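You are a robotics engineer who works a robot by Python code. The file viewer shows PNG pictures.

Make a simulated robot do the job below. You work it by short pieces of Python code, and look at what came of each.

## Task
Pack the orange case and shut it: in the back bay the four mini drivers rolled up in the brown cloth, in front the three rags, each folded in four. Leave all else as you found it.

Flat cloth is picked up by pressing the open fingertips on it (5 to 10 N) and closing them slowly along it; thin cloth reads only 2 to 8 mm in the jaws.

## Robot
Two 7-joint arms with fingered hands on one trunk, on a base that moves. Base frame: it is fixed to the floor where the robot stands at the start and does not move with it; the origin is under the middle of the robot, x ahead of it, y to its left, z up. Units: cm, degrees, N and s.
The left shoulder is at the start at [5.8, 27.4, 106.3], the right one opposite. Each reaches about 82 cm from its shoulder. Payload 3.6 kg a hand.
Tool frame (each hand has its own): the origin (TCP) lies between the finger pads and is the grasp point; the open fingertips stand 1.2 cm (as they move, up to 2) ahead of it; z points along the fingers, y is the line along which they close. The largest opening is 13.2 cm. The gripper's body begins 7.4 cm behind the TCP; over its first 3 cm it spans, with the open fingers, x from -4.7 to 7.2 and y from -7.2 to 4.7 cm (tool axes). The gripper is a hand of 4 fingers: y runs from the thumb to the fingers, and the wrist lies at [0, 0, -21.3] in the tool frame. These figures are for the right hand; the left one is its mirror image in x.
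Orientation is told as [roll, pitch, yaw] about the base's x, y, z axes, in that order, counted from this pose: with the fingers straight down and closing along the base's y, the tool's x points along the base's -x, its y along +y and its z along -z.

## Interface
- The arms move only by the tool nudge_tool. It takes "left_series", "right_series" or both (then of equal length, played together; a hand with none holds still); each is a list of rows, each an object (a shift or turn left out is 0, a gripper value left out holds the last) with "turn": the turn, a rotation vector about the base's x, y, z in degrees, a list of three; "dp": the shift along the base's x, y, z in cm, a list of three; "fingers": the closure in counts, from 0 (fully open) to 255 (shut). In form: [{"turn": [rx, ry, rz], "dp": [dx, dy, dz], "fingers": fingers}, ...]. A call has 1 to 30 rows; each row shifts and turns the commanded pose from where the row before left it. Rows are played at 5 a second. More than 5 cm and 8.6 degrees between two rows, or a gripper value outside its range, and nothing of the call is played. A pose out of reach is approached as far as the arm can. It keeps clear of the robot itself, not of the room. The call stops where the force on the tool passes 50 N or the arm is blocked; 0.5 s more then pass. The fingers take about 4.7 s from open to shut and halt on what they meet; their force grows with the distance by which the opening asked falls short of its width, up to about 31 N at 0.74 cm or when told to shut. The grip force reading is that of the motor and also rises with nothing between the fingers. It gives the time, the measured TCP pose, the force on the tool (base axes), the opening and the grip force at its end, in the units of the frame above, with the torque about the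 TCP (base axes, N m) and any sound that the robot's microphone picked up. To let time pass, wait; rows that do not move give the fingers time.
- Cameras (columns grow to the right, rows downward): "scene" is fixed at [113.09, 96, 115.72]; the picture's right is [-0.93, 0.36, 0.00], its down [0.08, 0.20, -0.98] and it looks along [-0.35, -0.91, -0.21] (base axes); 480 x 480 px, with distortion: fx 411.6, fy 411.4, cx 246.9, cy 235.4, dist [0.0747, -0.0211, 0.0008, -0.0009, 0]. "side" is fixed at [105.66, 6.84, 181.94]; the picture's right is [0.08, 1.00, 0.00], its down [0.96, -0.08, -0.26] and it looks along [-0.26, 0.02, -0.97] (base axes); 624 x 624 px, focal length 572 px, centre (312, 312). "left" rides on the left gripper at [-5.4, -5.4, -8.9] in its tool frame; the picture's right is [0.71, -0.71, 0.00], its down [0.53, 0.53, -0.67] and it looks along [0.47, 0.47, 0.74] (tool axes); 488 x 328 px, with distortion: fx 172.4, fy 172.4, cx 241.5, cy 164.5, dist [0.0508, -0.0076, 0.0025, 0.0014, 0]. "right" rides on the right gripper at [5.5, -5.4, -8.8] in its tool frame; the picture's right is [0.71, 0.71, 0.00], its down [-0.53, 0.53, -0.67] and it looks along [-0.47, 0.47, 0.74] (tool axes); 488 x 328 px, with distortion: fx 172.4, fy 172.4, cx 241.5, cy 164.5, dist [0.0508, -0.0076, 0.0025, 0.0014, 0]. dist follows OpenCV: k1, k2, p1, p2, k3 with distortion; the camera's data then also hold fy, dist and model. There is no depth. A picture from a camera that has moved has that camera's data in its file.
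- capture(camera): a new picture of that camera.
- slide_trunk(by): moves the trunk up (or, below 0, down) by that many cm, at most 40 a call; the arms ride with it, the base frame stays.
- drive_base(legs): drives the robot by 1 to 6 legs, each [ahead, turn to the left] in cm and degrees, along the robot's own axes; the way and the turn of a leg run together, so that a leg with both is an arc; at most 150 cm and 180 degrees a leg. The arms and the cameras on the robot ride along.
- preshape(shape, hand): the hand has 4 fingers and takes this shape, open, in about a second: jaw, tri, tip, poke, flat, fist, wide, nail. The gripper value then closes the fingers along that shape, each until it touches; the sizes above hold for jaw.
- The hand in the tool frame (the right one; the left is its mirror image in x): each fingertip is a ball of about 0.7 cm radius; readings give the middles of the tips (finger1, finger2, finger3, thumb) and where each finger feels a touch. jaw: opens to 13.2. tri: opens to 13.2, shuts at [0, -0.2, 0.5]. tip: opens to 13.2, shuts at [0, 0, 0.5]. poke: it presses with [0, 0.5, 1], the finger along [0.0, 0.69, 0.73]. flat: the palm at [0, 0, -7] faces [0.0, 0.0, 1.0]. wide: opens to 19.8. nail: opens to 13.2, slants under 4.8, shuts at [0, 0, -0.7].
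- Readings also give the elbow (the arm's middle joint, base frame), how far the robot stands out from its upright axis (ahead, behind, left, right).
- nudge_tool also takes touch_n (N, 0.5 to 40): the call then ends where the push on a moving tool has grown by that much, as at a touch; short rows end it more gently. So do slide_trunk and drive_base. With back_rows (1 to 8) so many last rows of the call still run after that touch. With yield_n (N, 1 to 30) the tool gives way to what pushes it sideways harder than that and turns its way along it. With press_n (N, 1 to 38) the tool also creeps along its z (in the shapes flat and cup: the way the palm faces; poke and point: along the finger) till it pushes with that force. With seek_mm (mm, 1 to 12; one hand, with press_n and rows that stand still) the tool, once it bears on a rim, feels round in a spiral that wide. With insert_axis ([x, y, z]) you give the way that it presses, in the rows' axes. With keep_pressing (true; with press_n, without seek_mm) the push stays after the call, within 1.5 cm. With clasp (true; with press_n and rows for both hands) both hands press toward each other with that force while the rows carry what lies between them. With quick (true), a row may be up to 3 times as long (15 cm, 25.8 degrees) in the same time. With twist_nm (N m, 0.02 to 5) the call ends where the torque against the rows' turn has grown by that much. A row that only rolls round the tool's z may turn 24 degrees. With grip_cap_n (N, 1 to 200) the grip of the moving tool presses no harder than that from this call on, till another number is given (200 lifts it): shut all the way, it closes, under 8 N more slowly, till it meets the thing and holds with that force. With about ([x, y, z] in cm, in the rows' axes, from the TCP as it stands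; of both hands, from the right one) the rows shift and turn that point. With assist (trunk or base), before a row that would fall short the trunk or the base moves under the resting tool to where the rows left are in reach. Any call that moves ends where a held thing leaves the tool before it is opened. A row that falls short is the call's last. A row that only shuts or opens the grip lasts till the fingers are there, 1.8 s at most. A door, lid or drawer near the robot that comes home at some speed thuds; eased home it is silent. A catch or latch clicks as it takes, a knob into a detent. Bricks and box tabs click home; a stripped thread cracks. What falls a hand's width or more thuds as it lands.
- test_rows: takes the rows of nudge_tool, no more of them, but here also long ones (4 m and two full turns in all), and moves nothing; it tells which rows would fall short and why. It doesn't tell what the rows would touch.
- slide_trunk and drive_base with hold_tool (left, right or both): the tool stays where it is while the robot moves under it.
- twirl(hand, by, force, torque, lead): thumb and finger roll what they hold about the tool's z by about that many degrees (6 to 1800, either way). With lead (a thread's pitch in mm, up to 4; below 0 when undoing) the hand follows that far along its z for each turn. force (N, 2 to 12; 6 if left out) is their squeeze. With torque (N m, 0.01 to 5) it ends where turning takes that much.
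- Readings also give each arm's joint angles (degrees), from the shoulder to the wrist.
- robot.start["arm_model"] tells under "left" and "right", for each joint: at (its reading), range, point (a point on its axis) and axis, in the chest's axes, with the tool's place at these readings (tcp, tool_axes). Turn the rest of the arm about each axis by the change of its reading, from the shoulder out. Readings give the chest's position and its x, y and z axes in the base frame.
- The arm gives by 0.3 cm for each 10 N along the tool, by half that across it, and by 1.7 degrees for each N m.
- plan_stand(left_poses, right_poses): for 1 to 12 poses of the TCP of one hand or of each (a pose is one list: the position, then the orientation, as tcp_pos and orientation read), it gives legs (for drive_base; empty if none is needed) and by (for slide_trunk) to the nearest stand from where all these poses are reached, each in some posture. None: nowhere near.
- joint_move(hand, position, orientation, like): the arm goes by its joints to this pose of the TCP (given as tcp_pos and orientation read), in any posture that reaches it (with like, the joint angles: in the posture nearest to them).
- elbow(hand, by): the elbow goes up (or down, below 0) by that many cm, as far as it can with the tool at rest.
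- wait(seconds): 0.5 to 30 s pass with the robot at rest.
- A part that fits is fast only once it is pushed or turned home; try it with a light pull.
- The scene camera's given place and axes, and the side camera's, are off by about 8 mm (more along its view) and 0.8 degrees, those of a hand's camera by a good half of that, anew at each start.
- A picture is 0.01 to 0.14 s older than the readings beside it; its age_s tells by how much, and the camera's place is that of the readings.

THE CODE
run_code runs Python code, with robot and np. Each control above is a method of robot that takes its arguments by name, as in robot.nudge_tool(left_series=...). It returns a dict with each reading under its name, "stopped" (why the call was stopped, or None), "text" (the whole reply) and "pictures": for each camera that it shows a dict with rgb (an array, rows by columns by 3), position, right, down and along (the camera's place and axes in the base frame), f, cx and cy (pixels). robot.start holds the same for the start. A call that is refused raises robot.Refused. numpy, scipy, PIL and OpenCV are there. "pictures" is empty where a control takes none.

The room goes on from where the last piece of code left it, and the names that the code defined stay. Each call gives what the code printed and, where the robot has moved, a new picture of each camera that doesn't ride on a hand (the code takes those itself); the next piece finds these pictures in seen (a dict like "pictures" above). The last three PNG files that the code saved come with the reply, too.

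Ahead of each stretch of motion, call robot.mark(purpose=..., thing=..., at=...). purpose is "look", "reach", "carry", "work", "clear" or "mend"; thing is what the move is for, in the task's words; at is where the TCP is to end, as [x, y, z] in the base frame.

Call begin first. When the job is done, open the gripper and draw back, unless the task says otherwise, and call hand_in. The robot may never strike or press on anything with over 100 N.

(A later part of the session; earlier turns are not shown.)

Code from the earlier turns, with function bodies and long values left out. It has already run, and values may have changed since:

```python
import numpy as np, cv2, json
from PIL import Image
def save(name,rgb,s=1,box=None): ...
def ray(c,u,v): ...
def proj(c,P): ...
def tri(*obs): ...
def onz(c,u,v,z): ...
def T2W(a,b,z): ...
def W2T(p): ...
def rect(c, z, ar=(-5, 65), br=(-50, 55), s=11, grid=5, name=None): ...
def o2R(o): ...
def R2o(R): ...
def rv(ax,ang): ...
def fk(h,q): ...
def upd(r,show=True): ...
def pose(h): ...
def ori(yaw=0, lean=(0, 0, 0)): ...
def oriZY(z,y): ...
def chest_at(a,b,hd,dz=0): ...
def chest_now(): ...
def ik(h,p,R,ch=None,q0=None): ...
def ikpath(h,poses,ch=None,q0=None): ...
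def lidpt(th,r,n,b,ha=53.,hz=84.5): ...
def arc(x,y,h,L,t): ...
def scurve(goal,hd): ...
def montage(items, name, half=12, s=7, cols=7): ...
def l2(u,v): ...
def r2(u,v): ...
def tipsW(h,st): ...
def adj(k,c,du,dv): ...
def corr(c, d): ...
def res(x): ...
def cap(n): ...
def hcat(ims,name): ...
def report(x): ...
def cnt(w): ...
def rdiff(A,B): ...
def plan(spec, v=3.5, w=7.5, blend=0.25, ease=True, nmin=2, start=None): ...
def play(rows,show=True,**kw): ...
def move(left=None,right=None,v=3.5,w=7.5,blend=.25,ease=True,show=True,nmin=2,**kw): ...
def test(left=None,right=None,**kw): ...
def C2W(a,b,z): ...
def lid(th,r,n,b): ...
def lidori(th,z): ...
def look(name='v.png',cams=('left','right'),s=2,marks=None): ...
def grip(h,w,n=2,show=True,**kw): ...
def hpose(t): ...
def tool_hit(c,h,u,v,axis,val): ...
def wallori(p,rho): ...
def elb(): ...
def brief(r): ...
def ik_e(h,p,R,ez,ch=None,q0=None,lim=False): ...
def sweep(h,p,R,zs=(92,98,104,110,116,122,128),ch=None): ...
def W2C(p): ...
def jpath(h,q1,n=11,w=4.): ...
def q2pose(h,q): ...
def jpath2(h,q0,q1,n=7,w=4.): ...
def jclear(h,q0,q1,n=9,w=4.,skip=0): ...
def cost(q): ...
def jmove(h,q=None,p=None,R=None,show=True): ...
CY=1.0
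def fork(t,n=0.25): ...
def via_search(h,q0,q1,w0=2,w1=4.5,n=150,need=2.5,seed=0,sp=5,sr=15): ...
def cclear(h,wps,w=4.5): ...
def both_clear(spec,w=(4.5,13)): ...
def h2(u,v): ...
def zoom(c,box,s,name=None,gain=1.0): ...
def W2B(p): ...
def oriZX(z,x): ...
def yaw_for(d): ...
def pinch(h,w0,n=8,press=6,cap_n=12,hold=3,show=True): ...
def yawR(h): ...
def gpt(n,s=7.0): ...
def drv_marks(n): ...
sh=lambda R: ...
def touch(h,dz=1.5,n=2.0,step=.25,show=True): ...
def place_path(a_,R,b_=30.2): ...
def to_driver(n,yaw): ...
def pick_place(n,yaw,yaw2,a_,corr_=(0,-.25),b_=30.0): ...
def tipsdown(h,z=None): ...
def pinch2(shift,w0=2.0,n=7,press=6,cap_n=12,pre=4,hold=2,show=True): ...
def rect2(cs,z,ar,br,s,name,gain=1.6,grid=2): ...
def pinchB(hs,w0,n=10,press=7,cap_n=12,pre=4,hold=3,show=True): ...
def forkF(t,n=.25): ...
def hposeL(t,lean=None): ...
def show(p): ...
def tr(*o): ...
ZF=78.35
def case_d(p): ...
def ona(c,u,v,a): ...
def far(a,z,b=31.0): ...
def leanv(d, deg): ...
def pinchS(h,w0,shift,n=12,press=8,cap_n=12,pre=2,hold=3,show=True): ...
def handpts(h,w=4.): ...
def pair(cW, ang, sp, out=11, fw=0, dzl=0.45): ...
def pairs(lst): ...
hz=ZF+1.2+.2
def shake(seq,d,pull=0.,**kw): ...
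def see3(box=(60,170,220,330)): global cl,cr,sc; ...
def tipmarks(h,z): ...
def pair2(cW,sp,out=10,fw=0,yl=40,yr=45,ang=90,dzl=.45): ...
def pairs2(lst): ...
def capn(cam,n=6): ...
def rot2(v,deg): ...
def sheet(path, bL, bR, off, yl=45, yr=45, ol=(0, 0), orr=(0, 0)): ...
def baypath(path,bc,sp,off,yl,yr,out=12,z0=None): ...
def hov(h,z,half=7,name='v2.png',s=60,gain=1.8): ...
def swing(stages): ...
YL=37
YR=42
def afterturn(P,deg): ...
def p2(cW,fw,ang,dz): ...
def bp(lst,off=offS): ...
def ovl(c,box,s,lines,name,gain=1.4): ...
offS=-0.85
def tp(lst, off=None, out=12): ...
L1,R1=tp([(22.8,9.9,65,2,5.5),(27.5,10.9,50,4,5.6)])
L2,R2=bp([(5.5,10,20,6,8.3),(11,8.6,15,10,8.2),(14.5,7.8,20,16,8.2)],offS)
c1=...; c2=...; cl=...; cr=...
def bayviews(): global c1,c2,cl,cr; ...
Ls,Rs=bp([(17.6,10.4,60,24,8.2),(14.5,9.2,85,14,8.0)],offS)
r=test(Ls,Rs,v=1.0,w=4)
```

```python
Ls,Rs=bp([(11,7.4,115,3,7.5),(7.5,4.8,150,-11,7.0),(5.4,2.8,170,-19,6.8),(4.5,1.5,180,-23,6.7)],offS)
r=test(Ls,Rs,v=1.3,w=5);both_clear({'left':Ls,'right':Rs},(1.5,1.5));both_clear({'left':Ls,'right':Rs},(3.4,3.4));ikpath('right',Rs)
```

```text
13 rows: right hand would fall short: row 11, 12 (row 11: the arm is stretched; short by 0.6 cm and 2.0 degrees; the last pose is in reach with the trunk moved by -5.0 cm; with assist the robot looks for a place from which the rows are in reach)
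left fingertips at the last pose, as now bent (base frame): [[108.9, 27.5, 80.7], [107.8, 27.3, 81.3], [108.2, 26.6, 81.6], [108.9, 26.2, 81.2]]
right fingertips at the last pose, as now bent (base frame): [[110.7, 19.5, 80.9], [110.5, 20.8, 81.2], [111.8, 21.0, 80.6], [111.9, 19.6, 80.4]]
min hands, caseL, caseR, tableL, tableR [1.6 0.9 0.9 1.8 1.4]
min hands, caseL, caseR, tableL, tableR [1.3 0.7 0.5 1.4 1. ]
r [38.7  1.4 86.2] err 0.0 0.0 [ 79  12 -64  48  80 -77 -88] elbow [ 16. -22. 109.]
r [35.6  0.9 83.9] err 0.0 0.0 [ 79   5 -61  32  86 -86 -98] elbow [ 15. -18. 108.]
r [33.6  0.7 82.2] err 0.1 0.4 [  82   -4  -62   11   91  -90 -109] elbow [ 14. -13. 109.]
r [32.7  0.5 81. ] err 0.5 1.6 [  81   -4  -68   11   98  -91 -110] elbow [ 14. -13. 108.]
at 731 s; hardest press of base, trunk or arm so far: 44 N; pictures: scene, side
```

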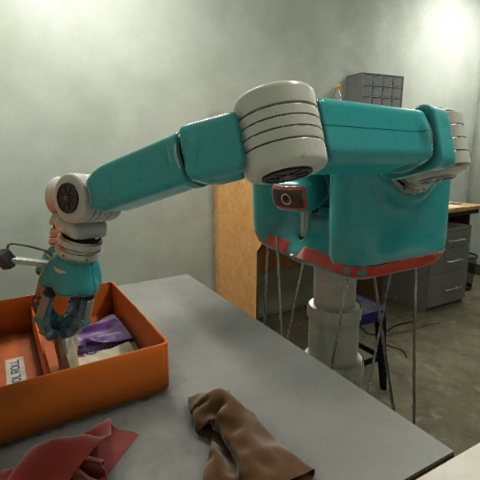

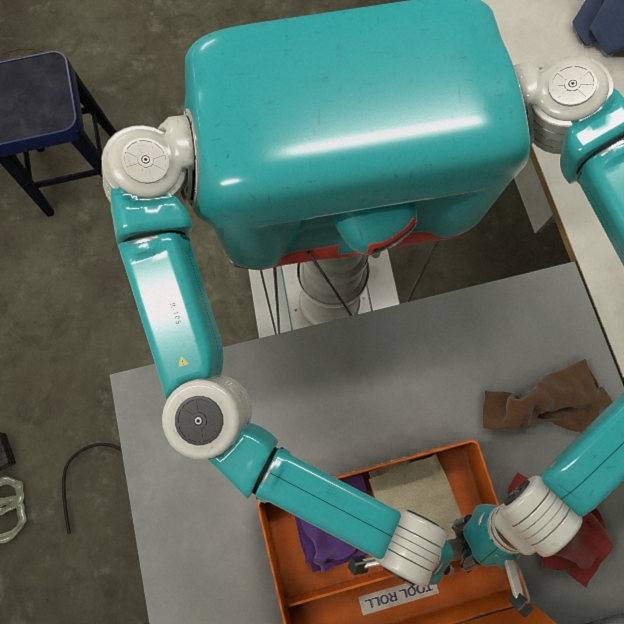

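```python
def hp(h,a,b,hh,la,lb,yaw=None):
    v=np.array([la,lb+1e-6]);y=(YL if h=='left' else YR) if yaw is None else yaw
    return (C2W(a,b,hz+(.225 if h=='left' else -.225)+hh),ori(y+CY,leanv(v,np.linalg.norm(v))))
Ls=[hp('left',10.6,11,8.2,-3,12),hp('left',6.8,10.5,5.2,11,12),hp('left',4.6,10.3,3.0,19,12),hp('left',3.7,10.2,1.6,22,12)]
Rs=[hp('right',11.4,4,6.7,-8,-13),hp('right',8.2,3.5,4.4,2,-15),hp('right',6.2,3.3,2.7,7,-16),hp('right',5.3,3.2,1.5,9,-16)]
r=test(Ls,Rs,v=1.3,w=5);both_clear({'left':Ls,'right':Rs},(1.5,1.5));both_clear({'left':Ls,'right':Rs},(3.4,3.4));ikpath('right',Rs)
if 'every row is in reach' in r['text']:
    move(Ls,Rs,v=1.3,w=5);bayviews()
    rect2([cl],ZF+1.5,(26,44),(-8,16),40,'v1.png',1.6)
    rect2([cr],ZF+1.0,(26,44),(-8,16),40,'v2.png',1.4)
```

```text
13 rows: every row is in reach
left fingertips at the last pose, as now bent (base frame): [[109.0, 27.5, 80.8], [107.9, 27.3, 81.4], [108.2, 26.6, 81.7], [109.0, 26.3, 81.3]]
right fingertips at the last pose, as now bent (base frame): [[110.7, 19.5, 80.7], [110.5, 20.8, 81.1], [111.8, 21.0, 80.8], [112.0, 19.7, 80.5]]
min hands, caseL, caseR, tableL, tableR [1.5 0.9 1.1 2.  1.5]
min hands, caseL, caseR, tableL, tableR [1.1 0.7 0.8 1.6 1.3]
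r [38.8  1.4 86.2] err 0.0 0.0 [ 77  15 -65  57  76 -73 -82] elbow [ 16. -24. 109.]
r [35.6  0.9 83.9] err 0.0 0.0 [ 74  15 -64  55  82 -77 -87] elbow [ 15. -24. 107.]
r [33.6  0.7 82.2] err 0.0 0.0 [ 72  15 -63  55  85 -79 -88] elbow [ 15. -24. 106.]
r [32.7  0.5 81. ] err 0.0 0.0 [ 70  14 -64  54  85 -80 -89] elbow [ 14. -24. 105.]
t=733.9 stopped=None
 l: T[31.03, 7.58, 81.61] o[4.2, 24.5, 48.3] F[1.2, 0.4, 1.6] open 1.36 g 12.4 q[80, 23, -88, 55, -64, 77, -7]
 r: T[32.73, 0.53, 81.03] o[17.8, -4.5, 51.3] F[-0.3, 0.9, -0.2] open 1.45 g 12.4 q[71, 15, -64, 55, 86, -79, -88]
elbows [ 19.4  31.4 110.3] [ 14.5 -24.5 105.3]
at 734 s; hardest press of base, trunk or arm so far: 44 N; pictures: scene, side, v3.png, v1.png, v2.png
```

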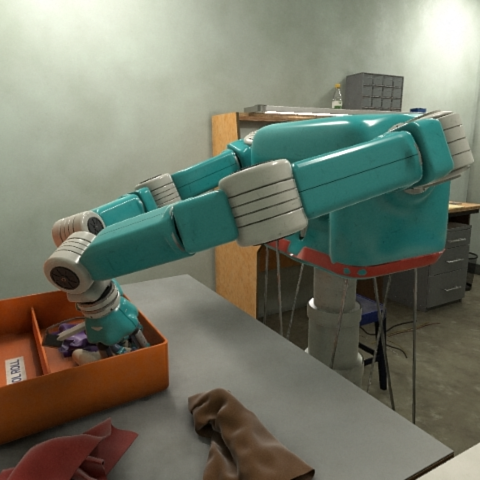

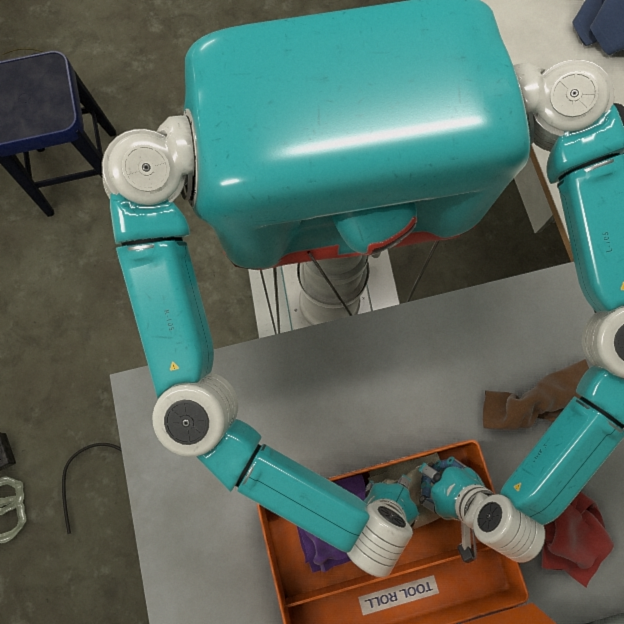

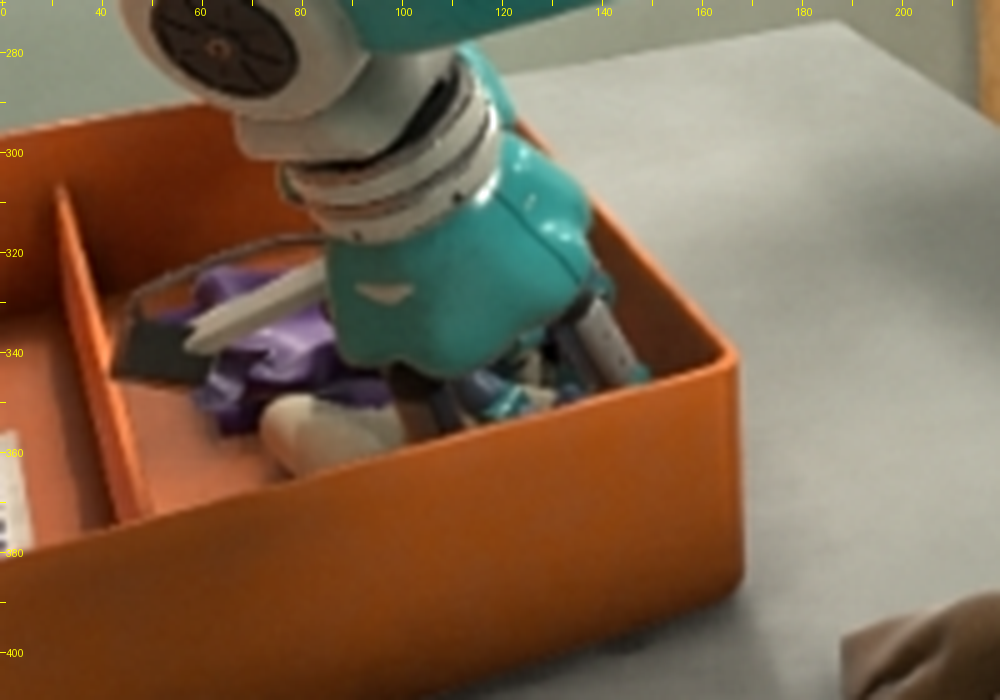

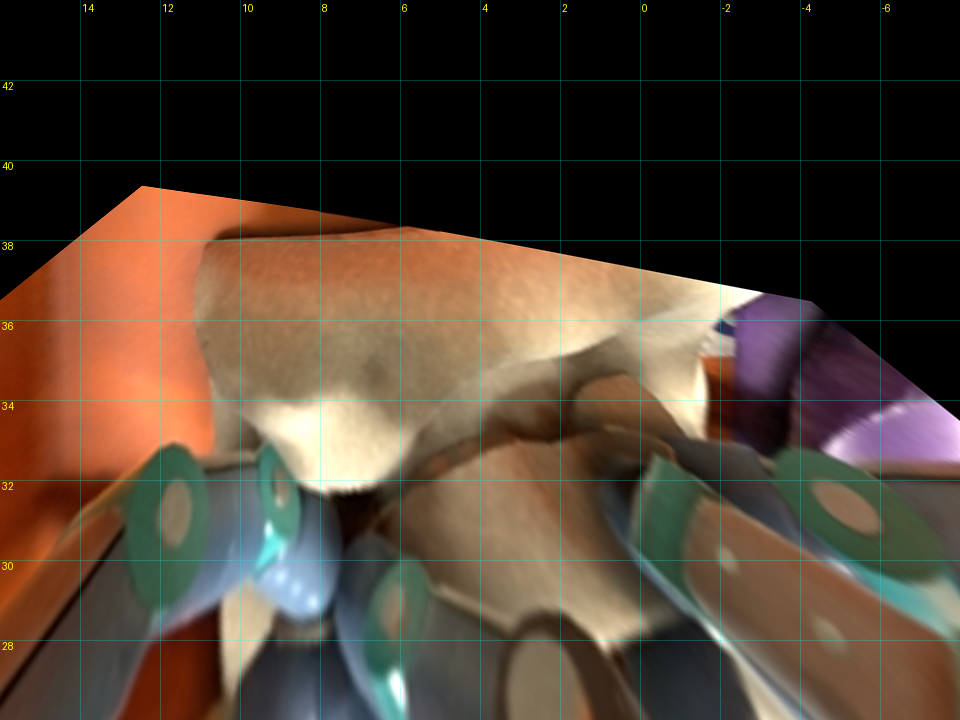

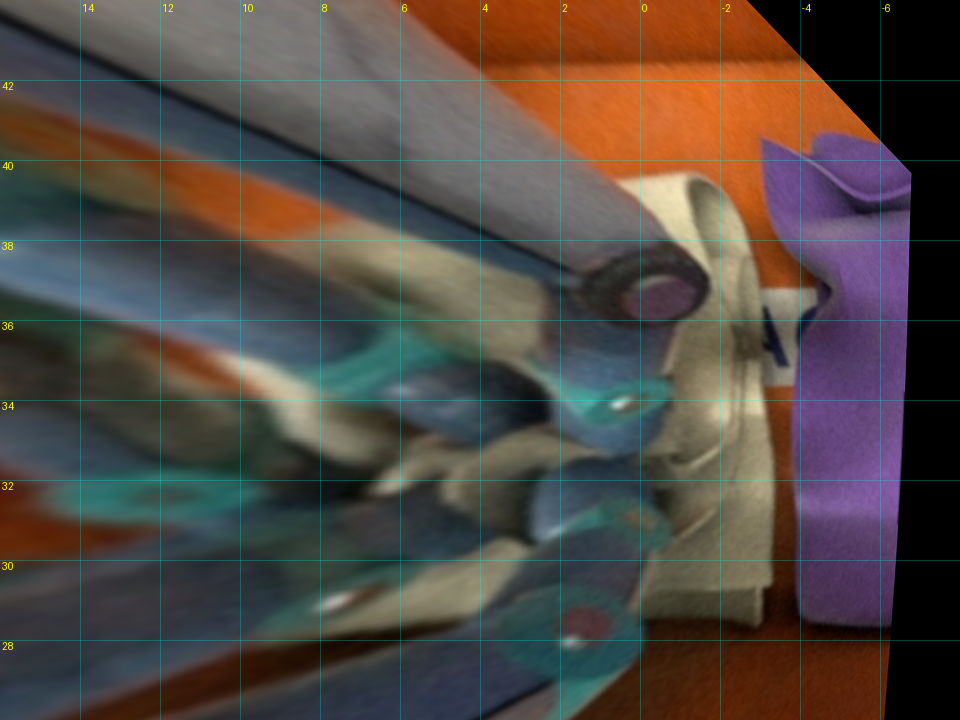

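```python
Ls=[hp('left',3.5,11.0,1.35,24,12),hp('left',3.3,12.0,1.5,24,8),hp('left',4.5,12.0,5,20,8),hp('left',6.5,13,11,10,8)]
Rs=[hp('right',4.7,2.5,1.2,11,-15),hp('right',3.9,1.4,1.3,14,-12),hp('right',4.8,1.0,5,10,-12),hp('right',5,-2,11,2,-12)]
r=test(Ls,Rs,v=1.3,w=5);both_clear({'left':Ls,'right':Rs},(3.4,3.4));ikpath('right',Rs)
if 'every row is in reach' in r['text']:
    robot.mark(purpose='clear',thing='beige rag',at=Ls[-1][0].round(1).tolist())
    grip(['left','right'],3.3,2,show=False)
    move(Ls,Rs,v=1.3,w=5);bayviews()
    rect2([cl],ZF+1.5,(26,44),(-8,16),40,'v1.png',1.6)
    rect2([cr],ZF+1.0,(26,44),(-8,16),40,'v2.png',1.4)
```

```text
12 rows: every row is in reach
left fingertips at the last pose, as now bent (base frame): [[111.3, 30.8, 90.4], [110.1, 30.5, 90.7], [110.5, 29.8, 91.0], [111.2, 29.5, 90.7]]
right fingertips at the last pose, as now bent (base frame): [[111.3, 14.4, 90.1], [111.0, 15.7, 90.4], [112.4, 15.8, 90.3], [112.6, 14.5, 90.1]]
min hands, caseL, caseR, tableL, tableR [1.8 0.6 0.7 1.5 1.2]
r [32.1 -0.2 80.7] err 0.0 0.0 [ 71  14 -65  53  87 -81 -89] elbow [ 14. -24. 105.]
r [31.3 -1.3 80.8] err 0.0 0.0 [ 72  14 -66  52  88 -85 -89] elbow [ 15. -24. 105.]
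r [32.2 -1.7 84.5] err 0.0 0.0 [ 74  18 -64  60  87 -85 -85] elbow [ 15. -26. 107.]
r [32.5 -4.7 90.5] err 0.0 0.0 [ 75  29 -62  77  85 -86 -77] elbow [ 15. -31. 110.]
t=738.2 stopped=None
 l: T[33.77, 10.34, 91.0] o[0.0, 12.7, 47.3] F[0.5, 0.8, 1.0] open 3.47 g 0.0 q[90, 34, -88, 71, -69, 76, 3]
 r: T[32.46, -4.7, 90.6] o[10.2, -6.5, 51.7] F[-0.1, 0.6, -0.1] open 3.4 g 0.1 q[76, 30, -62, 78, 86, -85, -77]
elbows [ 19.7  35.4 117.8] [ 14.8 -31.4 110.2]
at 738 s; hardest press of base, trunk or arm so far: 44 N; pictures: scene, side, v3.png, v1.png, v2.png
```

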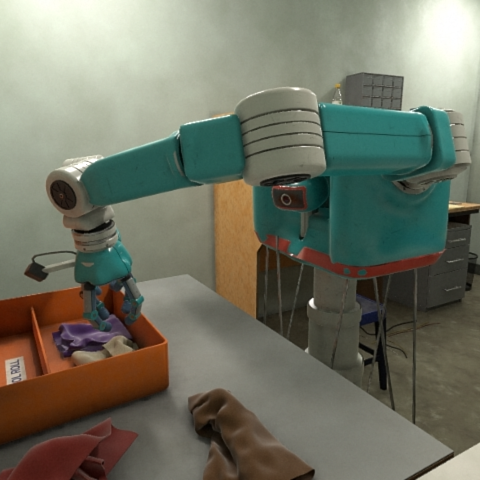

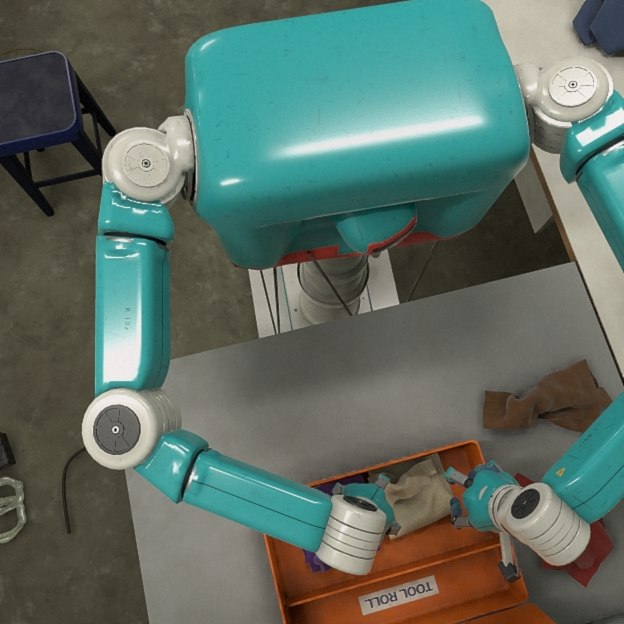

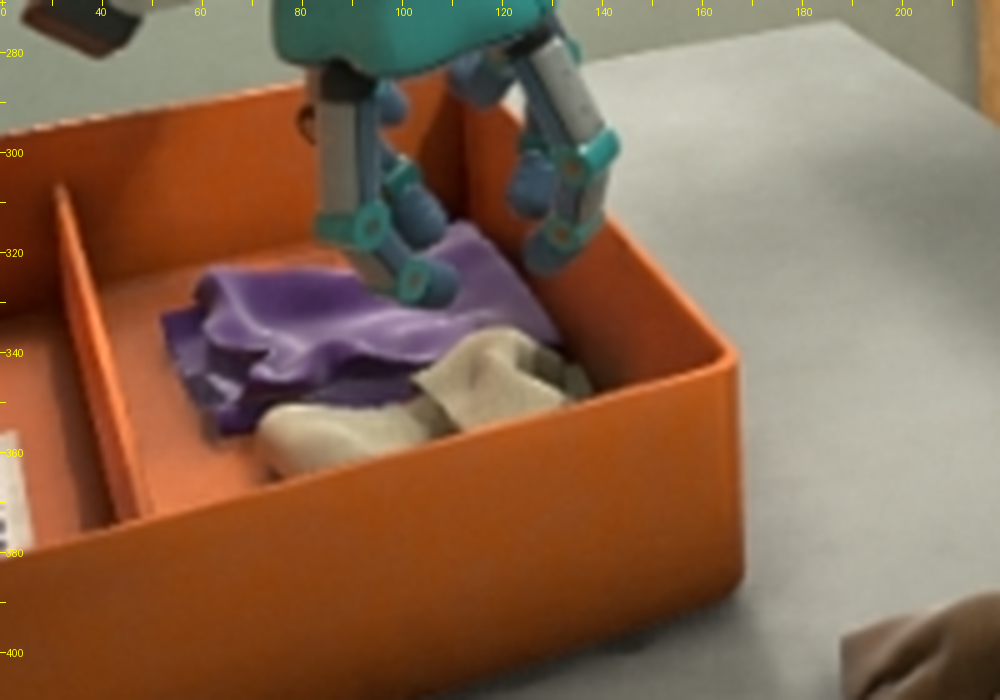

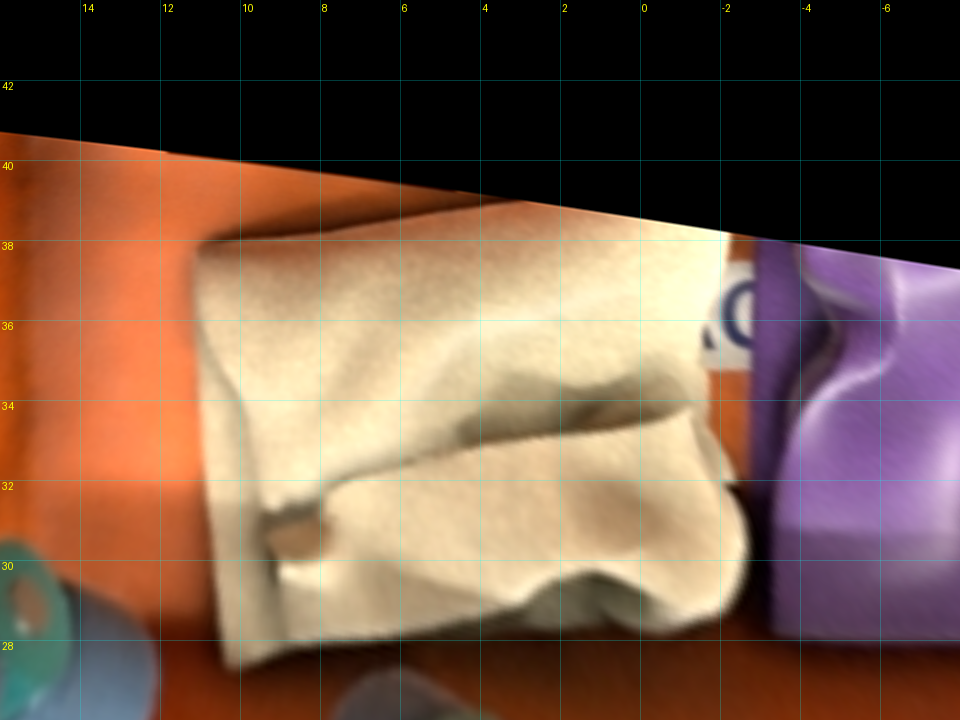

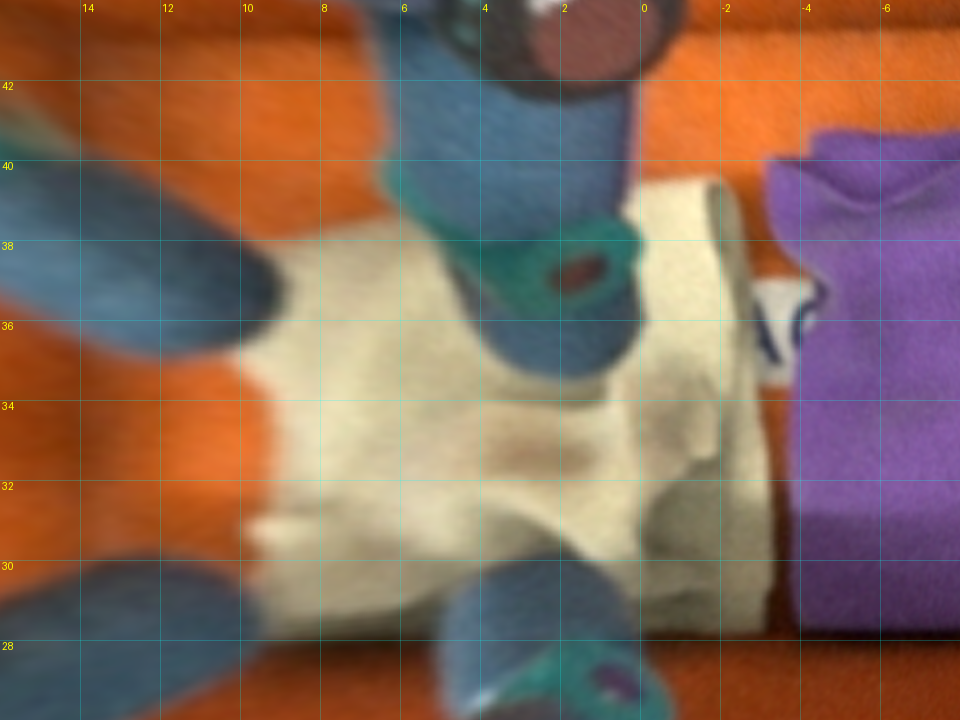

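```python
c2=capn('side',8);c1=capn('scene',8);cl=capn('left',5);cr=capn('right',5)
A=zoom(c2,(370,445,470,545),7,None,1.6);B=zoom(c1,(60,315,150,375),8,None,1.5)
M=Image.new('RGB',(720,1180));M.paste(A,(0,0));M.paste(B,(0,700));M.save('v1.png')
zoom(cl,(220,0,400,130),6,'v2.png',1.5);zoom(cr,(170,50,340,220),6,'v3.png',1.5)
```

```text
at 738 s; hardest press of base, trunk or arm so far: 44 N; pictures: v1.png, v2.png, v3.png
```

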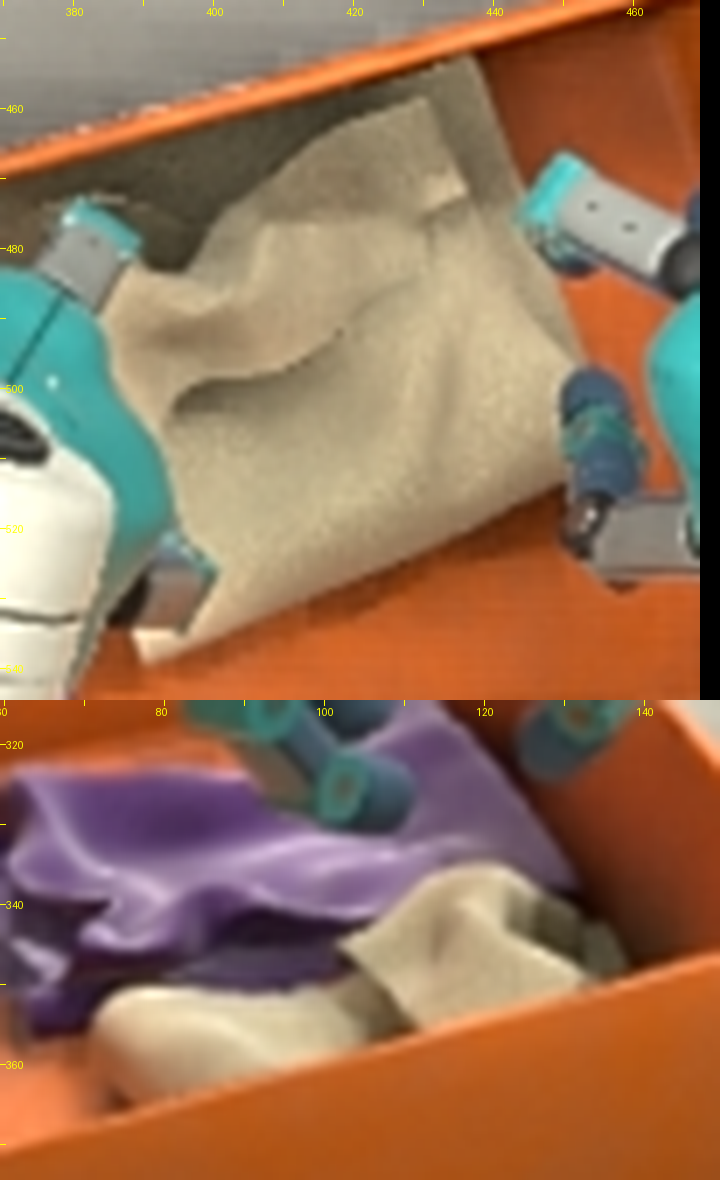

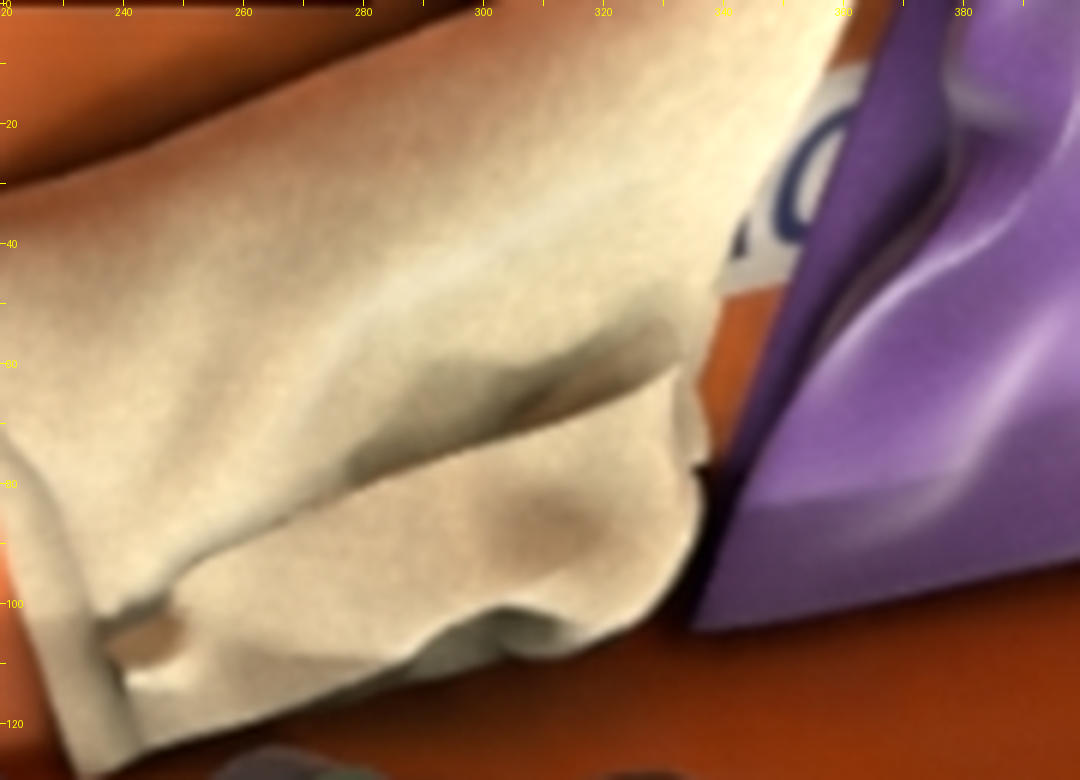

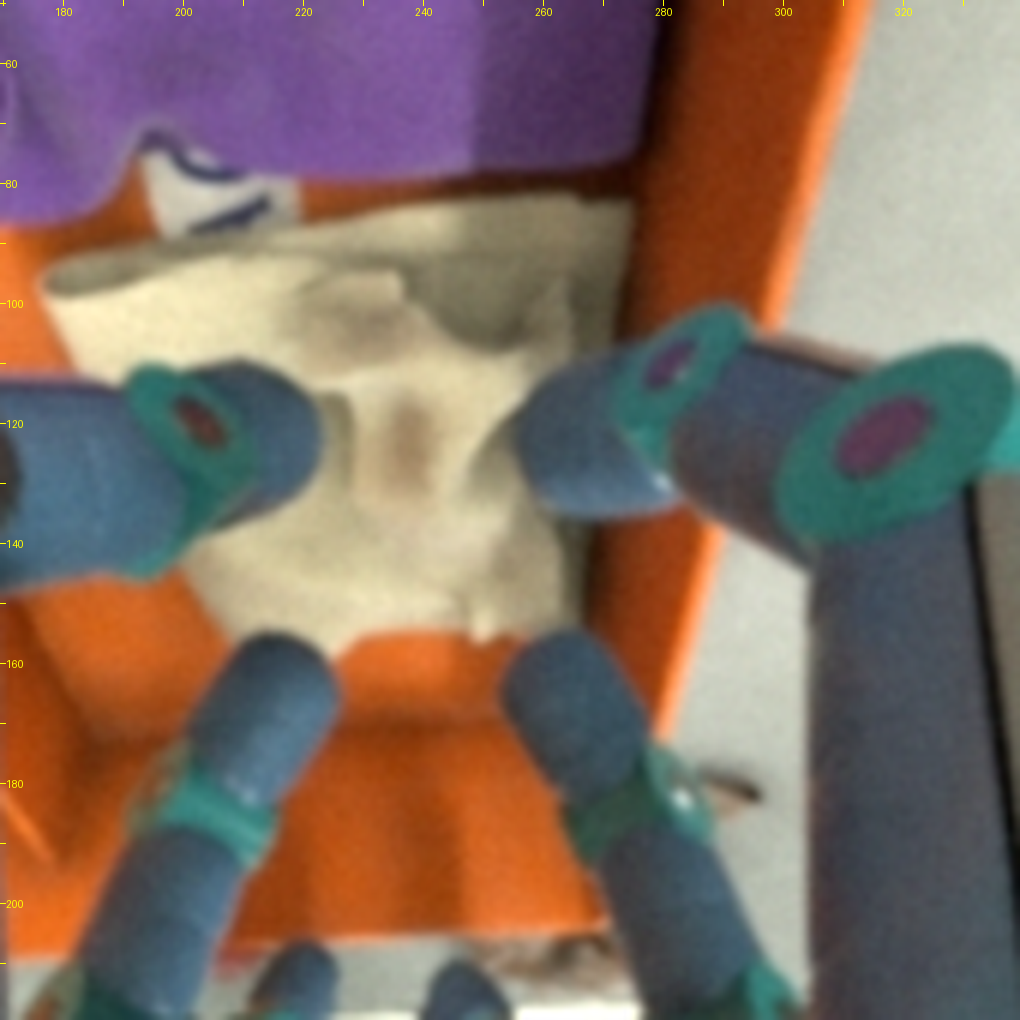

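```python
def T3(name,*o):
    r=tri(*o);print(name,W2C(r[0]).round(2),'h',round(r[0][2]-ZF,2),r[1]);return r[0]
T3('flap R corner',(cl,333,60),(c1,102,345));T3('  ',(cl,333,60),(c2,394,503));T3('  ',(cl,333,60),(cr,223,115))
T3('flap L corner',(cl,236,104),(c2,436,472));T3('  ',(cl,236,104),(cr,249,156))
T3('notch',(cl,303,101),(c2,396,484));T3('notch',(cl,303,101),(c1,121,340))
T3('tab',(cl,337,77),(cr,236,95))
T3('crease R',(cr,177,97),(c2,390,539));T3('crease R',(c1,71,356),(c2,390,539))
for z in(ZF+.5,ZF+1.5,ZF+2.5):
    print(round(z-ZF,1),'side',[W2C(onz(c2,u,v,z)).round(1)[:2].tolist() for u,v in[(436,452),(430,459),(410,468),(396,484),(388,483),(417,493),(452,512),(390,539)]])
    print('    left',[W2C(onz(cl,u,v,z)).round(1)[:2].tolist() for u,v in[(278,79),(250,94),(242,124),(285,110)]],'right',[W2C(onz(cr,u,v,z)).round(1)[:2].tolist() for u,v in[(275,83),(266,82)]])
```

```text
flap R corner [ 6.76  1.78 80.5 ] h 2.15 [0.02, 0.02]
   [ 6.88  2.78 81.62] h 3.27 [0.51, 0.51]
   [ 6.91  2.13 81.04] h 2.69 [0.08, 0.08]
flap L corner [ 3.62 11.95 79.43] h 1.08 [0.15, 0.15]
   [ 3.66 12.08 79.56] h 1.21 [0.02, 0.02]
notch [ 3.56  4.47 81.46] h 3.11 [0.2, 0.2]
notch [ 4.01  4.98 82.14] h 3.79 [0.08, 0.08]
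tab [ 4.91  0.44 80.13] h 1.78 [0.29, 0.29]
crease R [12.18  1.09 78.65] h 0.3 [0.1, 0.1]
crease R [11.97  1.05 79.49] h 1.14 [0.01, 0.01]
0.5 side [[0.5, 13.0], [1.4, 11.6], [1.9, 7.8], [3.9, 4.7], [3.3, 3.4], [6.2, 7.7], [10.6, 12.5], [12.1, 1.1]]
    left [[5.2, 6.8], [4.1, 10.2], [-0.0, 11.7], [0.8, 5.7]] right [[0.7, -0.1], [1.7, -0.3]]
1.5 side [[0.5, 12.7], [1.3, 11.4], [1.9, 7.6], [3.8, 4.5], [3.3, 3.3], [6.1, 7.5], [10.5, 12.3], [11.9, 1.0]]
    left [[5.7, 7.1], [4.7, 10.3], [0.8, 11.8], [1.5, 6.0]] right [[0.9, -0.6], [1.9, -0.8]]
2.5 side [[0.4, 12.5], [1.3, 11.2], [1.8, 7.4], [3.7, 4.4], [3.2, 3.1], [6.0, 7.4], [10.4, 12.1], [11.8, 0.9]]
    left [[6.2, 7.4], [5.3, 10.5], [1.6, 11.8], [2.3, 6.4]] right [[1.1, -1.2], [2.0, -1.4]]
at 738 s; hardest press of base, trunk or arm so far: 44 N; pictures: none, as the robot has not moved
```

```python
Ls=[hp('left',7.6,10.3,5,10,12)+(0.0,),hp('left',7.8,9.9,1.1,10,12)]
Rs=[hp('right',8.8,2.2,5.5,-2,-13)+(0.0,),hp('right',9.1,3.1,1.1,-3,-14)]
r=test(Ls,Rs,v=1.6,w=5);both_clear({'left':Ls,'right':Rs},(1.5,1.5));ikpath('right',[x[:2] for x in Rs]+[hp('right',11.3,3.1,.3,-3,-14)])
if 'every row is in reach' in r['text']:
    robot.mark(purpose='mend',thing='beige rag, turn its top end forward',at=Ls[-1][0].round(1).tolist())
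    move(Ls,Rs,v=1.6,w=5)
    d=(C2W(1,0,0)-C2W(0,0,0))
    rows=[{'dp':[0,0,0]}]*6+[{'dp':(d*.37).tolist()}]*6
    upd(robot.nudge_tool(left_series=rows,right_series=rows,press_n=2))
    print(W2C(pose('left')[0])-[0,0,hz],W2C(pose('right')[0])-[0,0,hz])
    cr=capn('right',3);cl=capn('left',3)
    rect2([cl],ZF+1.5,(26,44),(-8,16),40,'v1.png',1.6)
    rect2([cr],ZF+1.0,(26,44),(-8,16),40,'v2.png',1.4)
```

```text
10 rows: every row is in reach
left fingertips at the last pose, as now bent (base frame): [[113.9, 28.7, 80.0], [110.6, 28.7, 80.4], [110.9, 25.5, 81.2], [114.1, 25.6, 80.7]]
right fingertips at the last pose, as now bent (base frame): [[113.6, 19.2, 79.6], [113.1, 22.4, 80.3], [116.4, 22.7, 80.6], [116.8, 19.5, 79.7]]
min hands, caseL, caseR, tableL, tableR [1.1 1.2 0.8 1.7 1.3]
r [36.2 -0.4 85. ] err 0.0 0.0 [ 75  18 -66  61  80 -76 -83] elbow [ 15. -26. 108.]
r [36.5  0.5 80.6] err 0.0 0.0 [ 72  15 -67  56  78 -71 -86] elbow [ 15. -24. 106.]
r [38.7  0.5 79.8] err 0.0 0.0 [ 74  10 -66  43  80 -70 -94] elbow [ 15. -21. 106.]
t=740.6 stopped=None
 l: T[35.03, 7.3, 81.07] o[-3.3, 15.5, 46.3] F[0.6, 0.6, 1.5] open 0.0 g 11.9 q[81, 23, -88, 56, -71, 69, -6]
 r: T[36.51, 0.49, 80.55] o[8.1, -11.7, 51.0] F[0.0, 0.5, 0.1] open 0.0 g 12.1 q[71, 15, -66, 56, 77, -71, -85]
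elbows [ 19.5  31.4 110.8] [ 14.5 -24.4 105.4]
t=743.4 stopped=None
 l: T[37.18, 7.27, 80.89] o[-3.3, 15.6, 46.3] F[0.2, 0.9, 2.1] open 0.0 g 11.4 q[81, 18, -87, 44, -70, 72, -13]
 r: T[38.67, 0.75, 80.07] o[8.1, -11.7, 51.1] F[-0.5, 0.4, 1.5] open 0.0 g 11.1 q[73, 10, -65, 44, 78, -70, -92]
elbows [ 19.2  28.9 110. ] [ 14.6 -21.5 105.9]
[9.90139741 9.85022047 1.14      ] [11.27538166  3.30788394  0.32      ]
at 743 s; hardest press of base, trunk or arm so far: 44 N; pictures: scene, side, v1.png, v2.png
```

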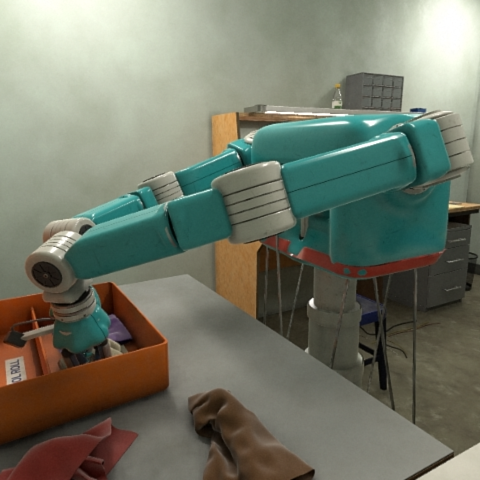

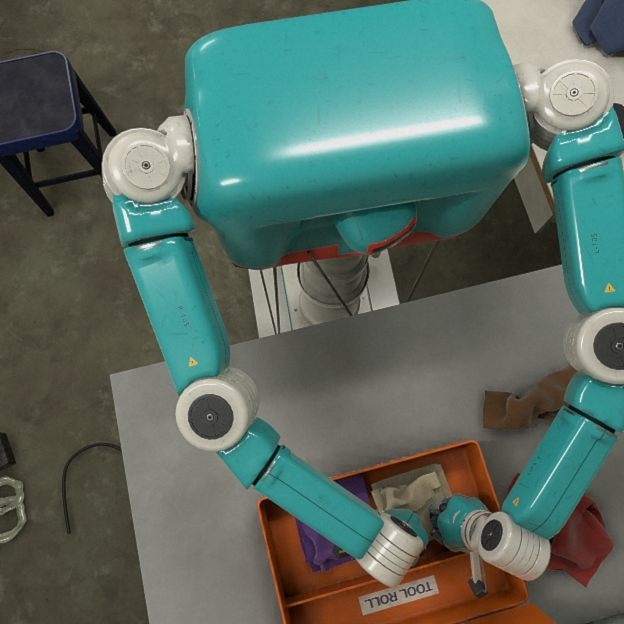

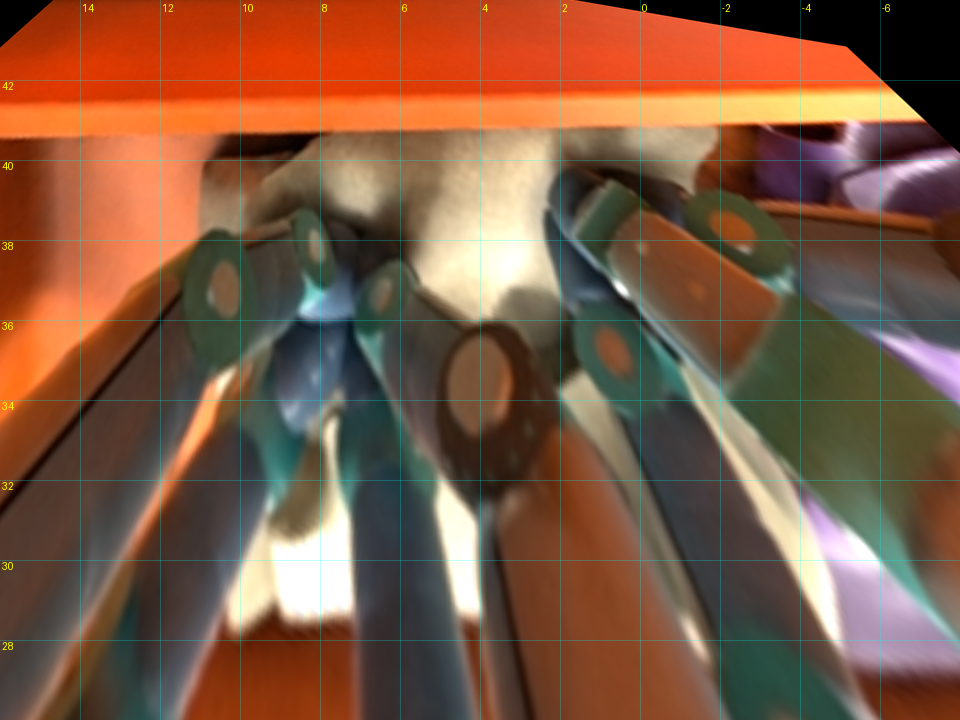

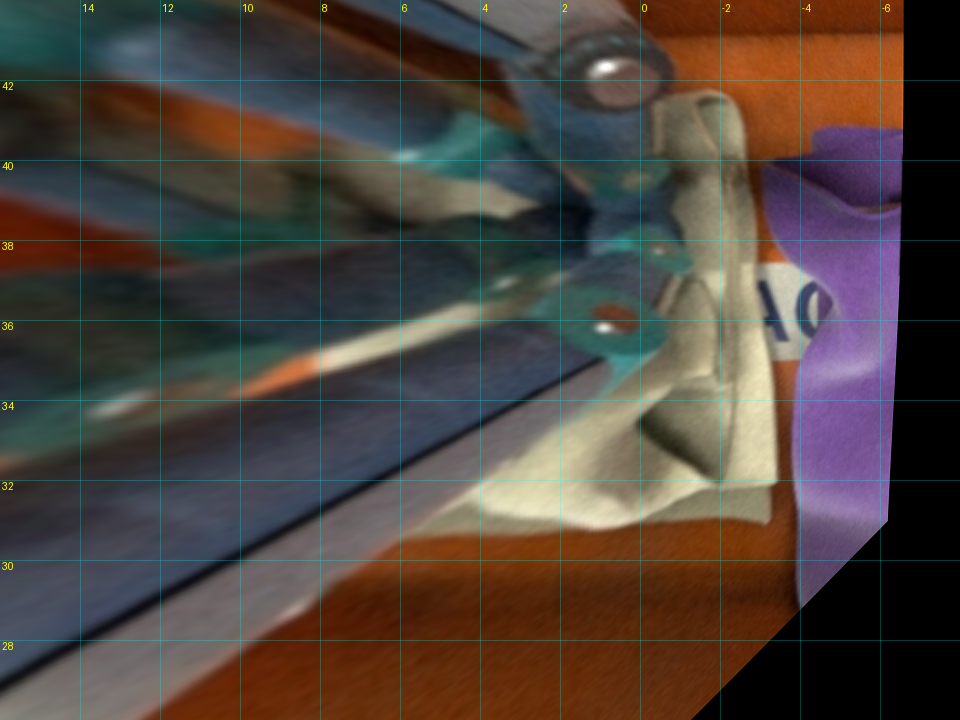

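```python
c2=capn('side',8);c1=capn('scene',6)
rect2([c2],ZF+1.5,(26,44),(-8,16),42,'v1.png',1.6);zoom(cr,(220,60,400,220),6,'v2.png',1.6);zoom(c1,(60,315,150,375),10,'v3.png',1.5)
```

```text
at 743 s; hardest press of base, trunk or arm so far: 44 N; pictures: v1.png, v2.png, v3.png
```

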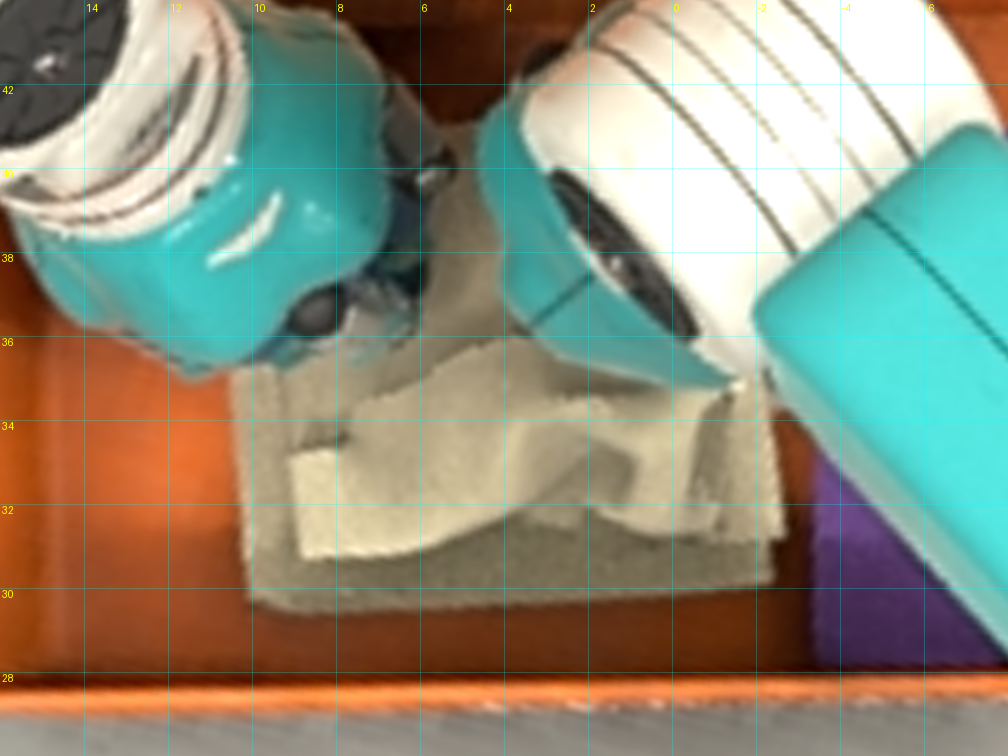

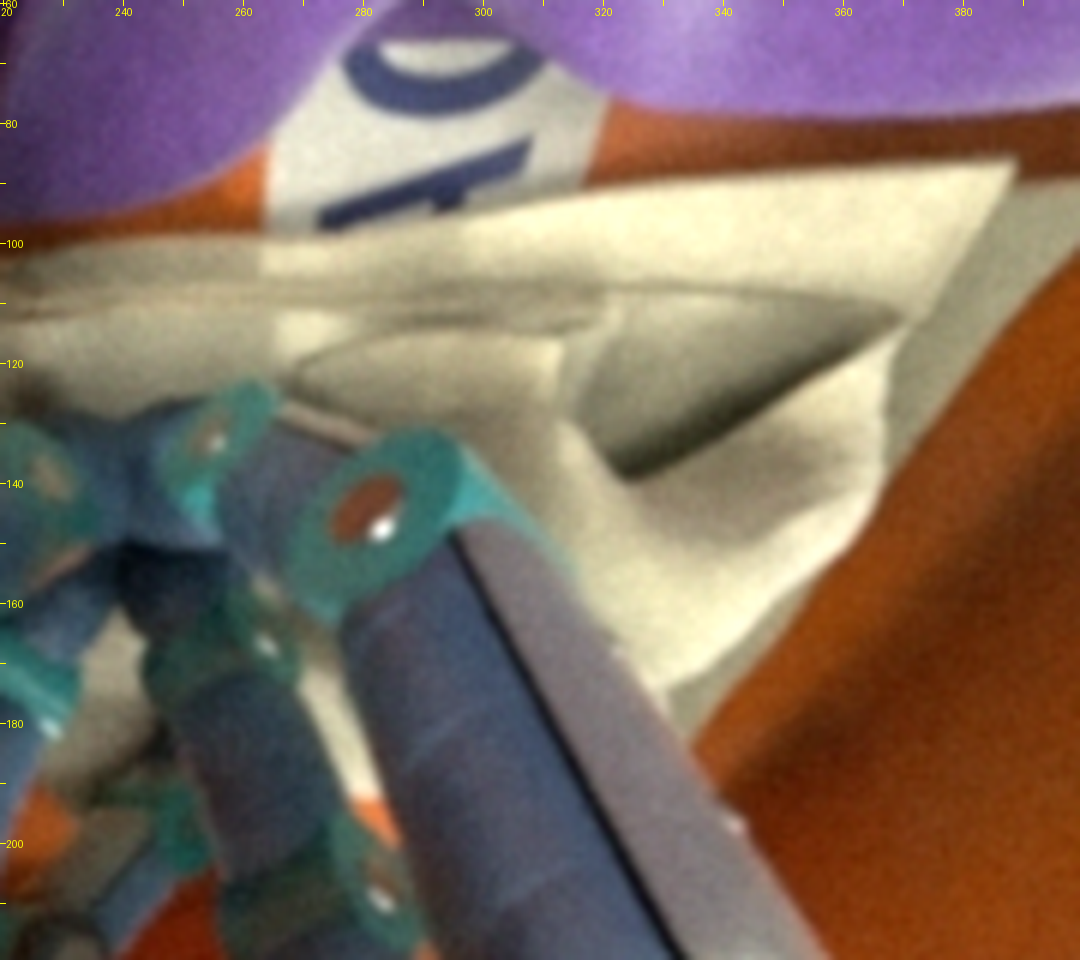

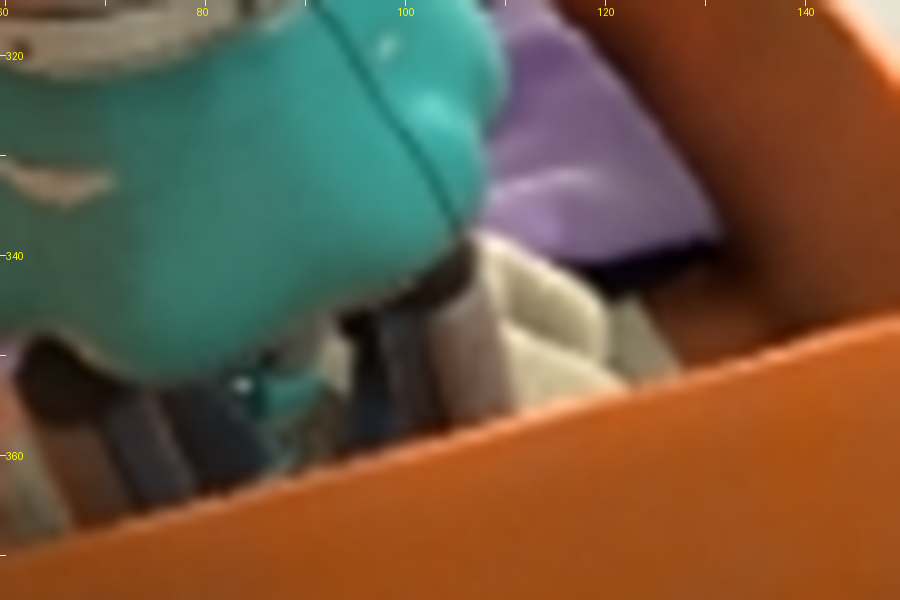

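```python
Ls=[hp('left',9.3,9.8,1.25,12,12),hp('left',6,9.8,1.25,18,12),hp('left',2.9,10.0,1.35,25,12),hp('left',2.9,10.2,3,25,12),hp('left',5.5,12.5,10.5,12,8)]
Rs=[hp('right',10.6,3.1,1.15,-1,-14),hp('right',7,2.7,1.15,6,-15),hp('right',3.4,2.2,1.2,15,-15),hp('right',3.4,2.0,3,15,-15),hp('right',5,-2,10.5,4,-12)]
r=test(Ls,Rs,v=1.2,w=5);both_clear({'left':Ls,'right':Rs},(0,0));ikpath('right',Rs)
if 'every row is in reach' in r['text']:
    robot.mark(purpose='work',thing='beige rag, stroke its top end flat',at=Ls[2][0].round(1).tolist())
    move(Ls,Rs,v=1.2,w=5)
    cr=capn('right',3);cl=capn('left',3);c2=capn('side',5)
    rect2([cl],ZF+1.5,(26,44),(-8,16),40,'v1.png',1.6)
    rect2([cr],ZF+1.0,(26,44),(-8,16),40,'v2.png',1.4);rect2([c2],ZF+1.5,(26,44),(-8,16),42,'v3.png',1.6)
```

```text
18 rows: every row is in reach
left fingertips at the last pose, as now bent (base frame): [[110.0, 29.6, 89.7], [109.2, 29.7, 89.9], [109.4, 28.9, 89.6], [110.1, 28.8, 89.7]]
right fingertips at the last pose, as now bent (base frame): [[111.4, 14.6, 89.2], [111.4, 15.4, 89.2], [112.2, 15.6, 89.3], [112.3, 14.7, 89.3]]
min hands, caseL, caseR, tableL, tableR [1.3 0.9 0.6 1.8 1.1]
r [38.   0.5 80.7] err 0.0 0.0 [ 74  10 -64  44  80 -73 -93] elbow [ 15. -22. 106.]
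r [34.4  0.1 80.7] err 0.0 0.0 [ 71  13 -64  51  83 -78 -91] elbow [ 14. -24. 105.]
r [30.8 -0.5 80.7] err 0.0 0.0 [ 70  14 -63  53  88 -85 -90] elbow [ 14. -24. 105.]
r [30.8 -0.7 82.5] err 0.0 0.0 [ 71  16 -62  55  89 -86 -88] elbow [ 14. -25. 105.]
r [32.5 -4.7 90. ] err 0.0 0.0 [ 74  27 -60  74  85 -88 -79] elbow [ 15. -31. 109.]
t=747.4 stopped=None
 l: T[32.68, 9.8, 90.43] o[0.8, 14.1, 47.3] F[0.7, 0.6, 1.3] open 0.0 g 3.1 q[89, 33, -86, 72, -69, 77, 4]
 r: T[32.53, -4.69, 89.92] o[11.6, -5.3, 51.9] F[-0.1, 0.7, 0.1] open 0.0 g 3.2 q[74, 28, -60, 75, 85, -88, -79]
elbows [ 19.7  35.4 117. ] [ 14.8 -30.7 109.1]
at 747 s; hardest press of base, trunk or arm so far: 44 N; pictures: scene, side, v1.png, v2.png, v3.png
```

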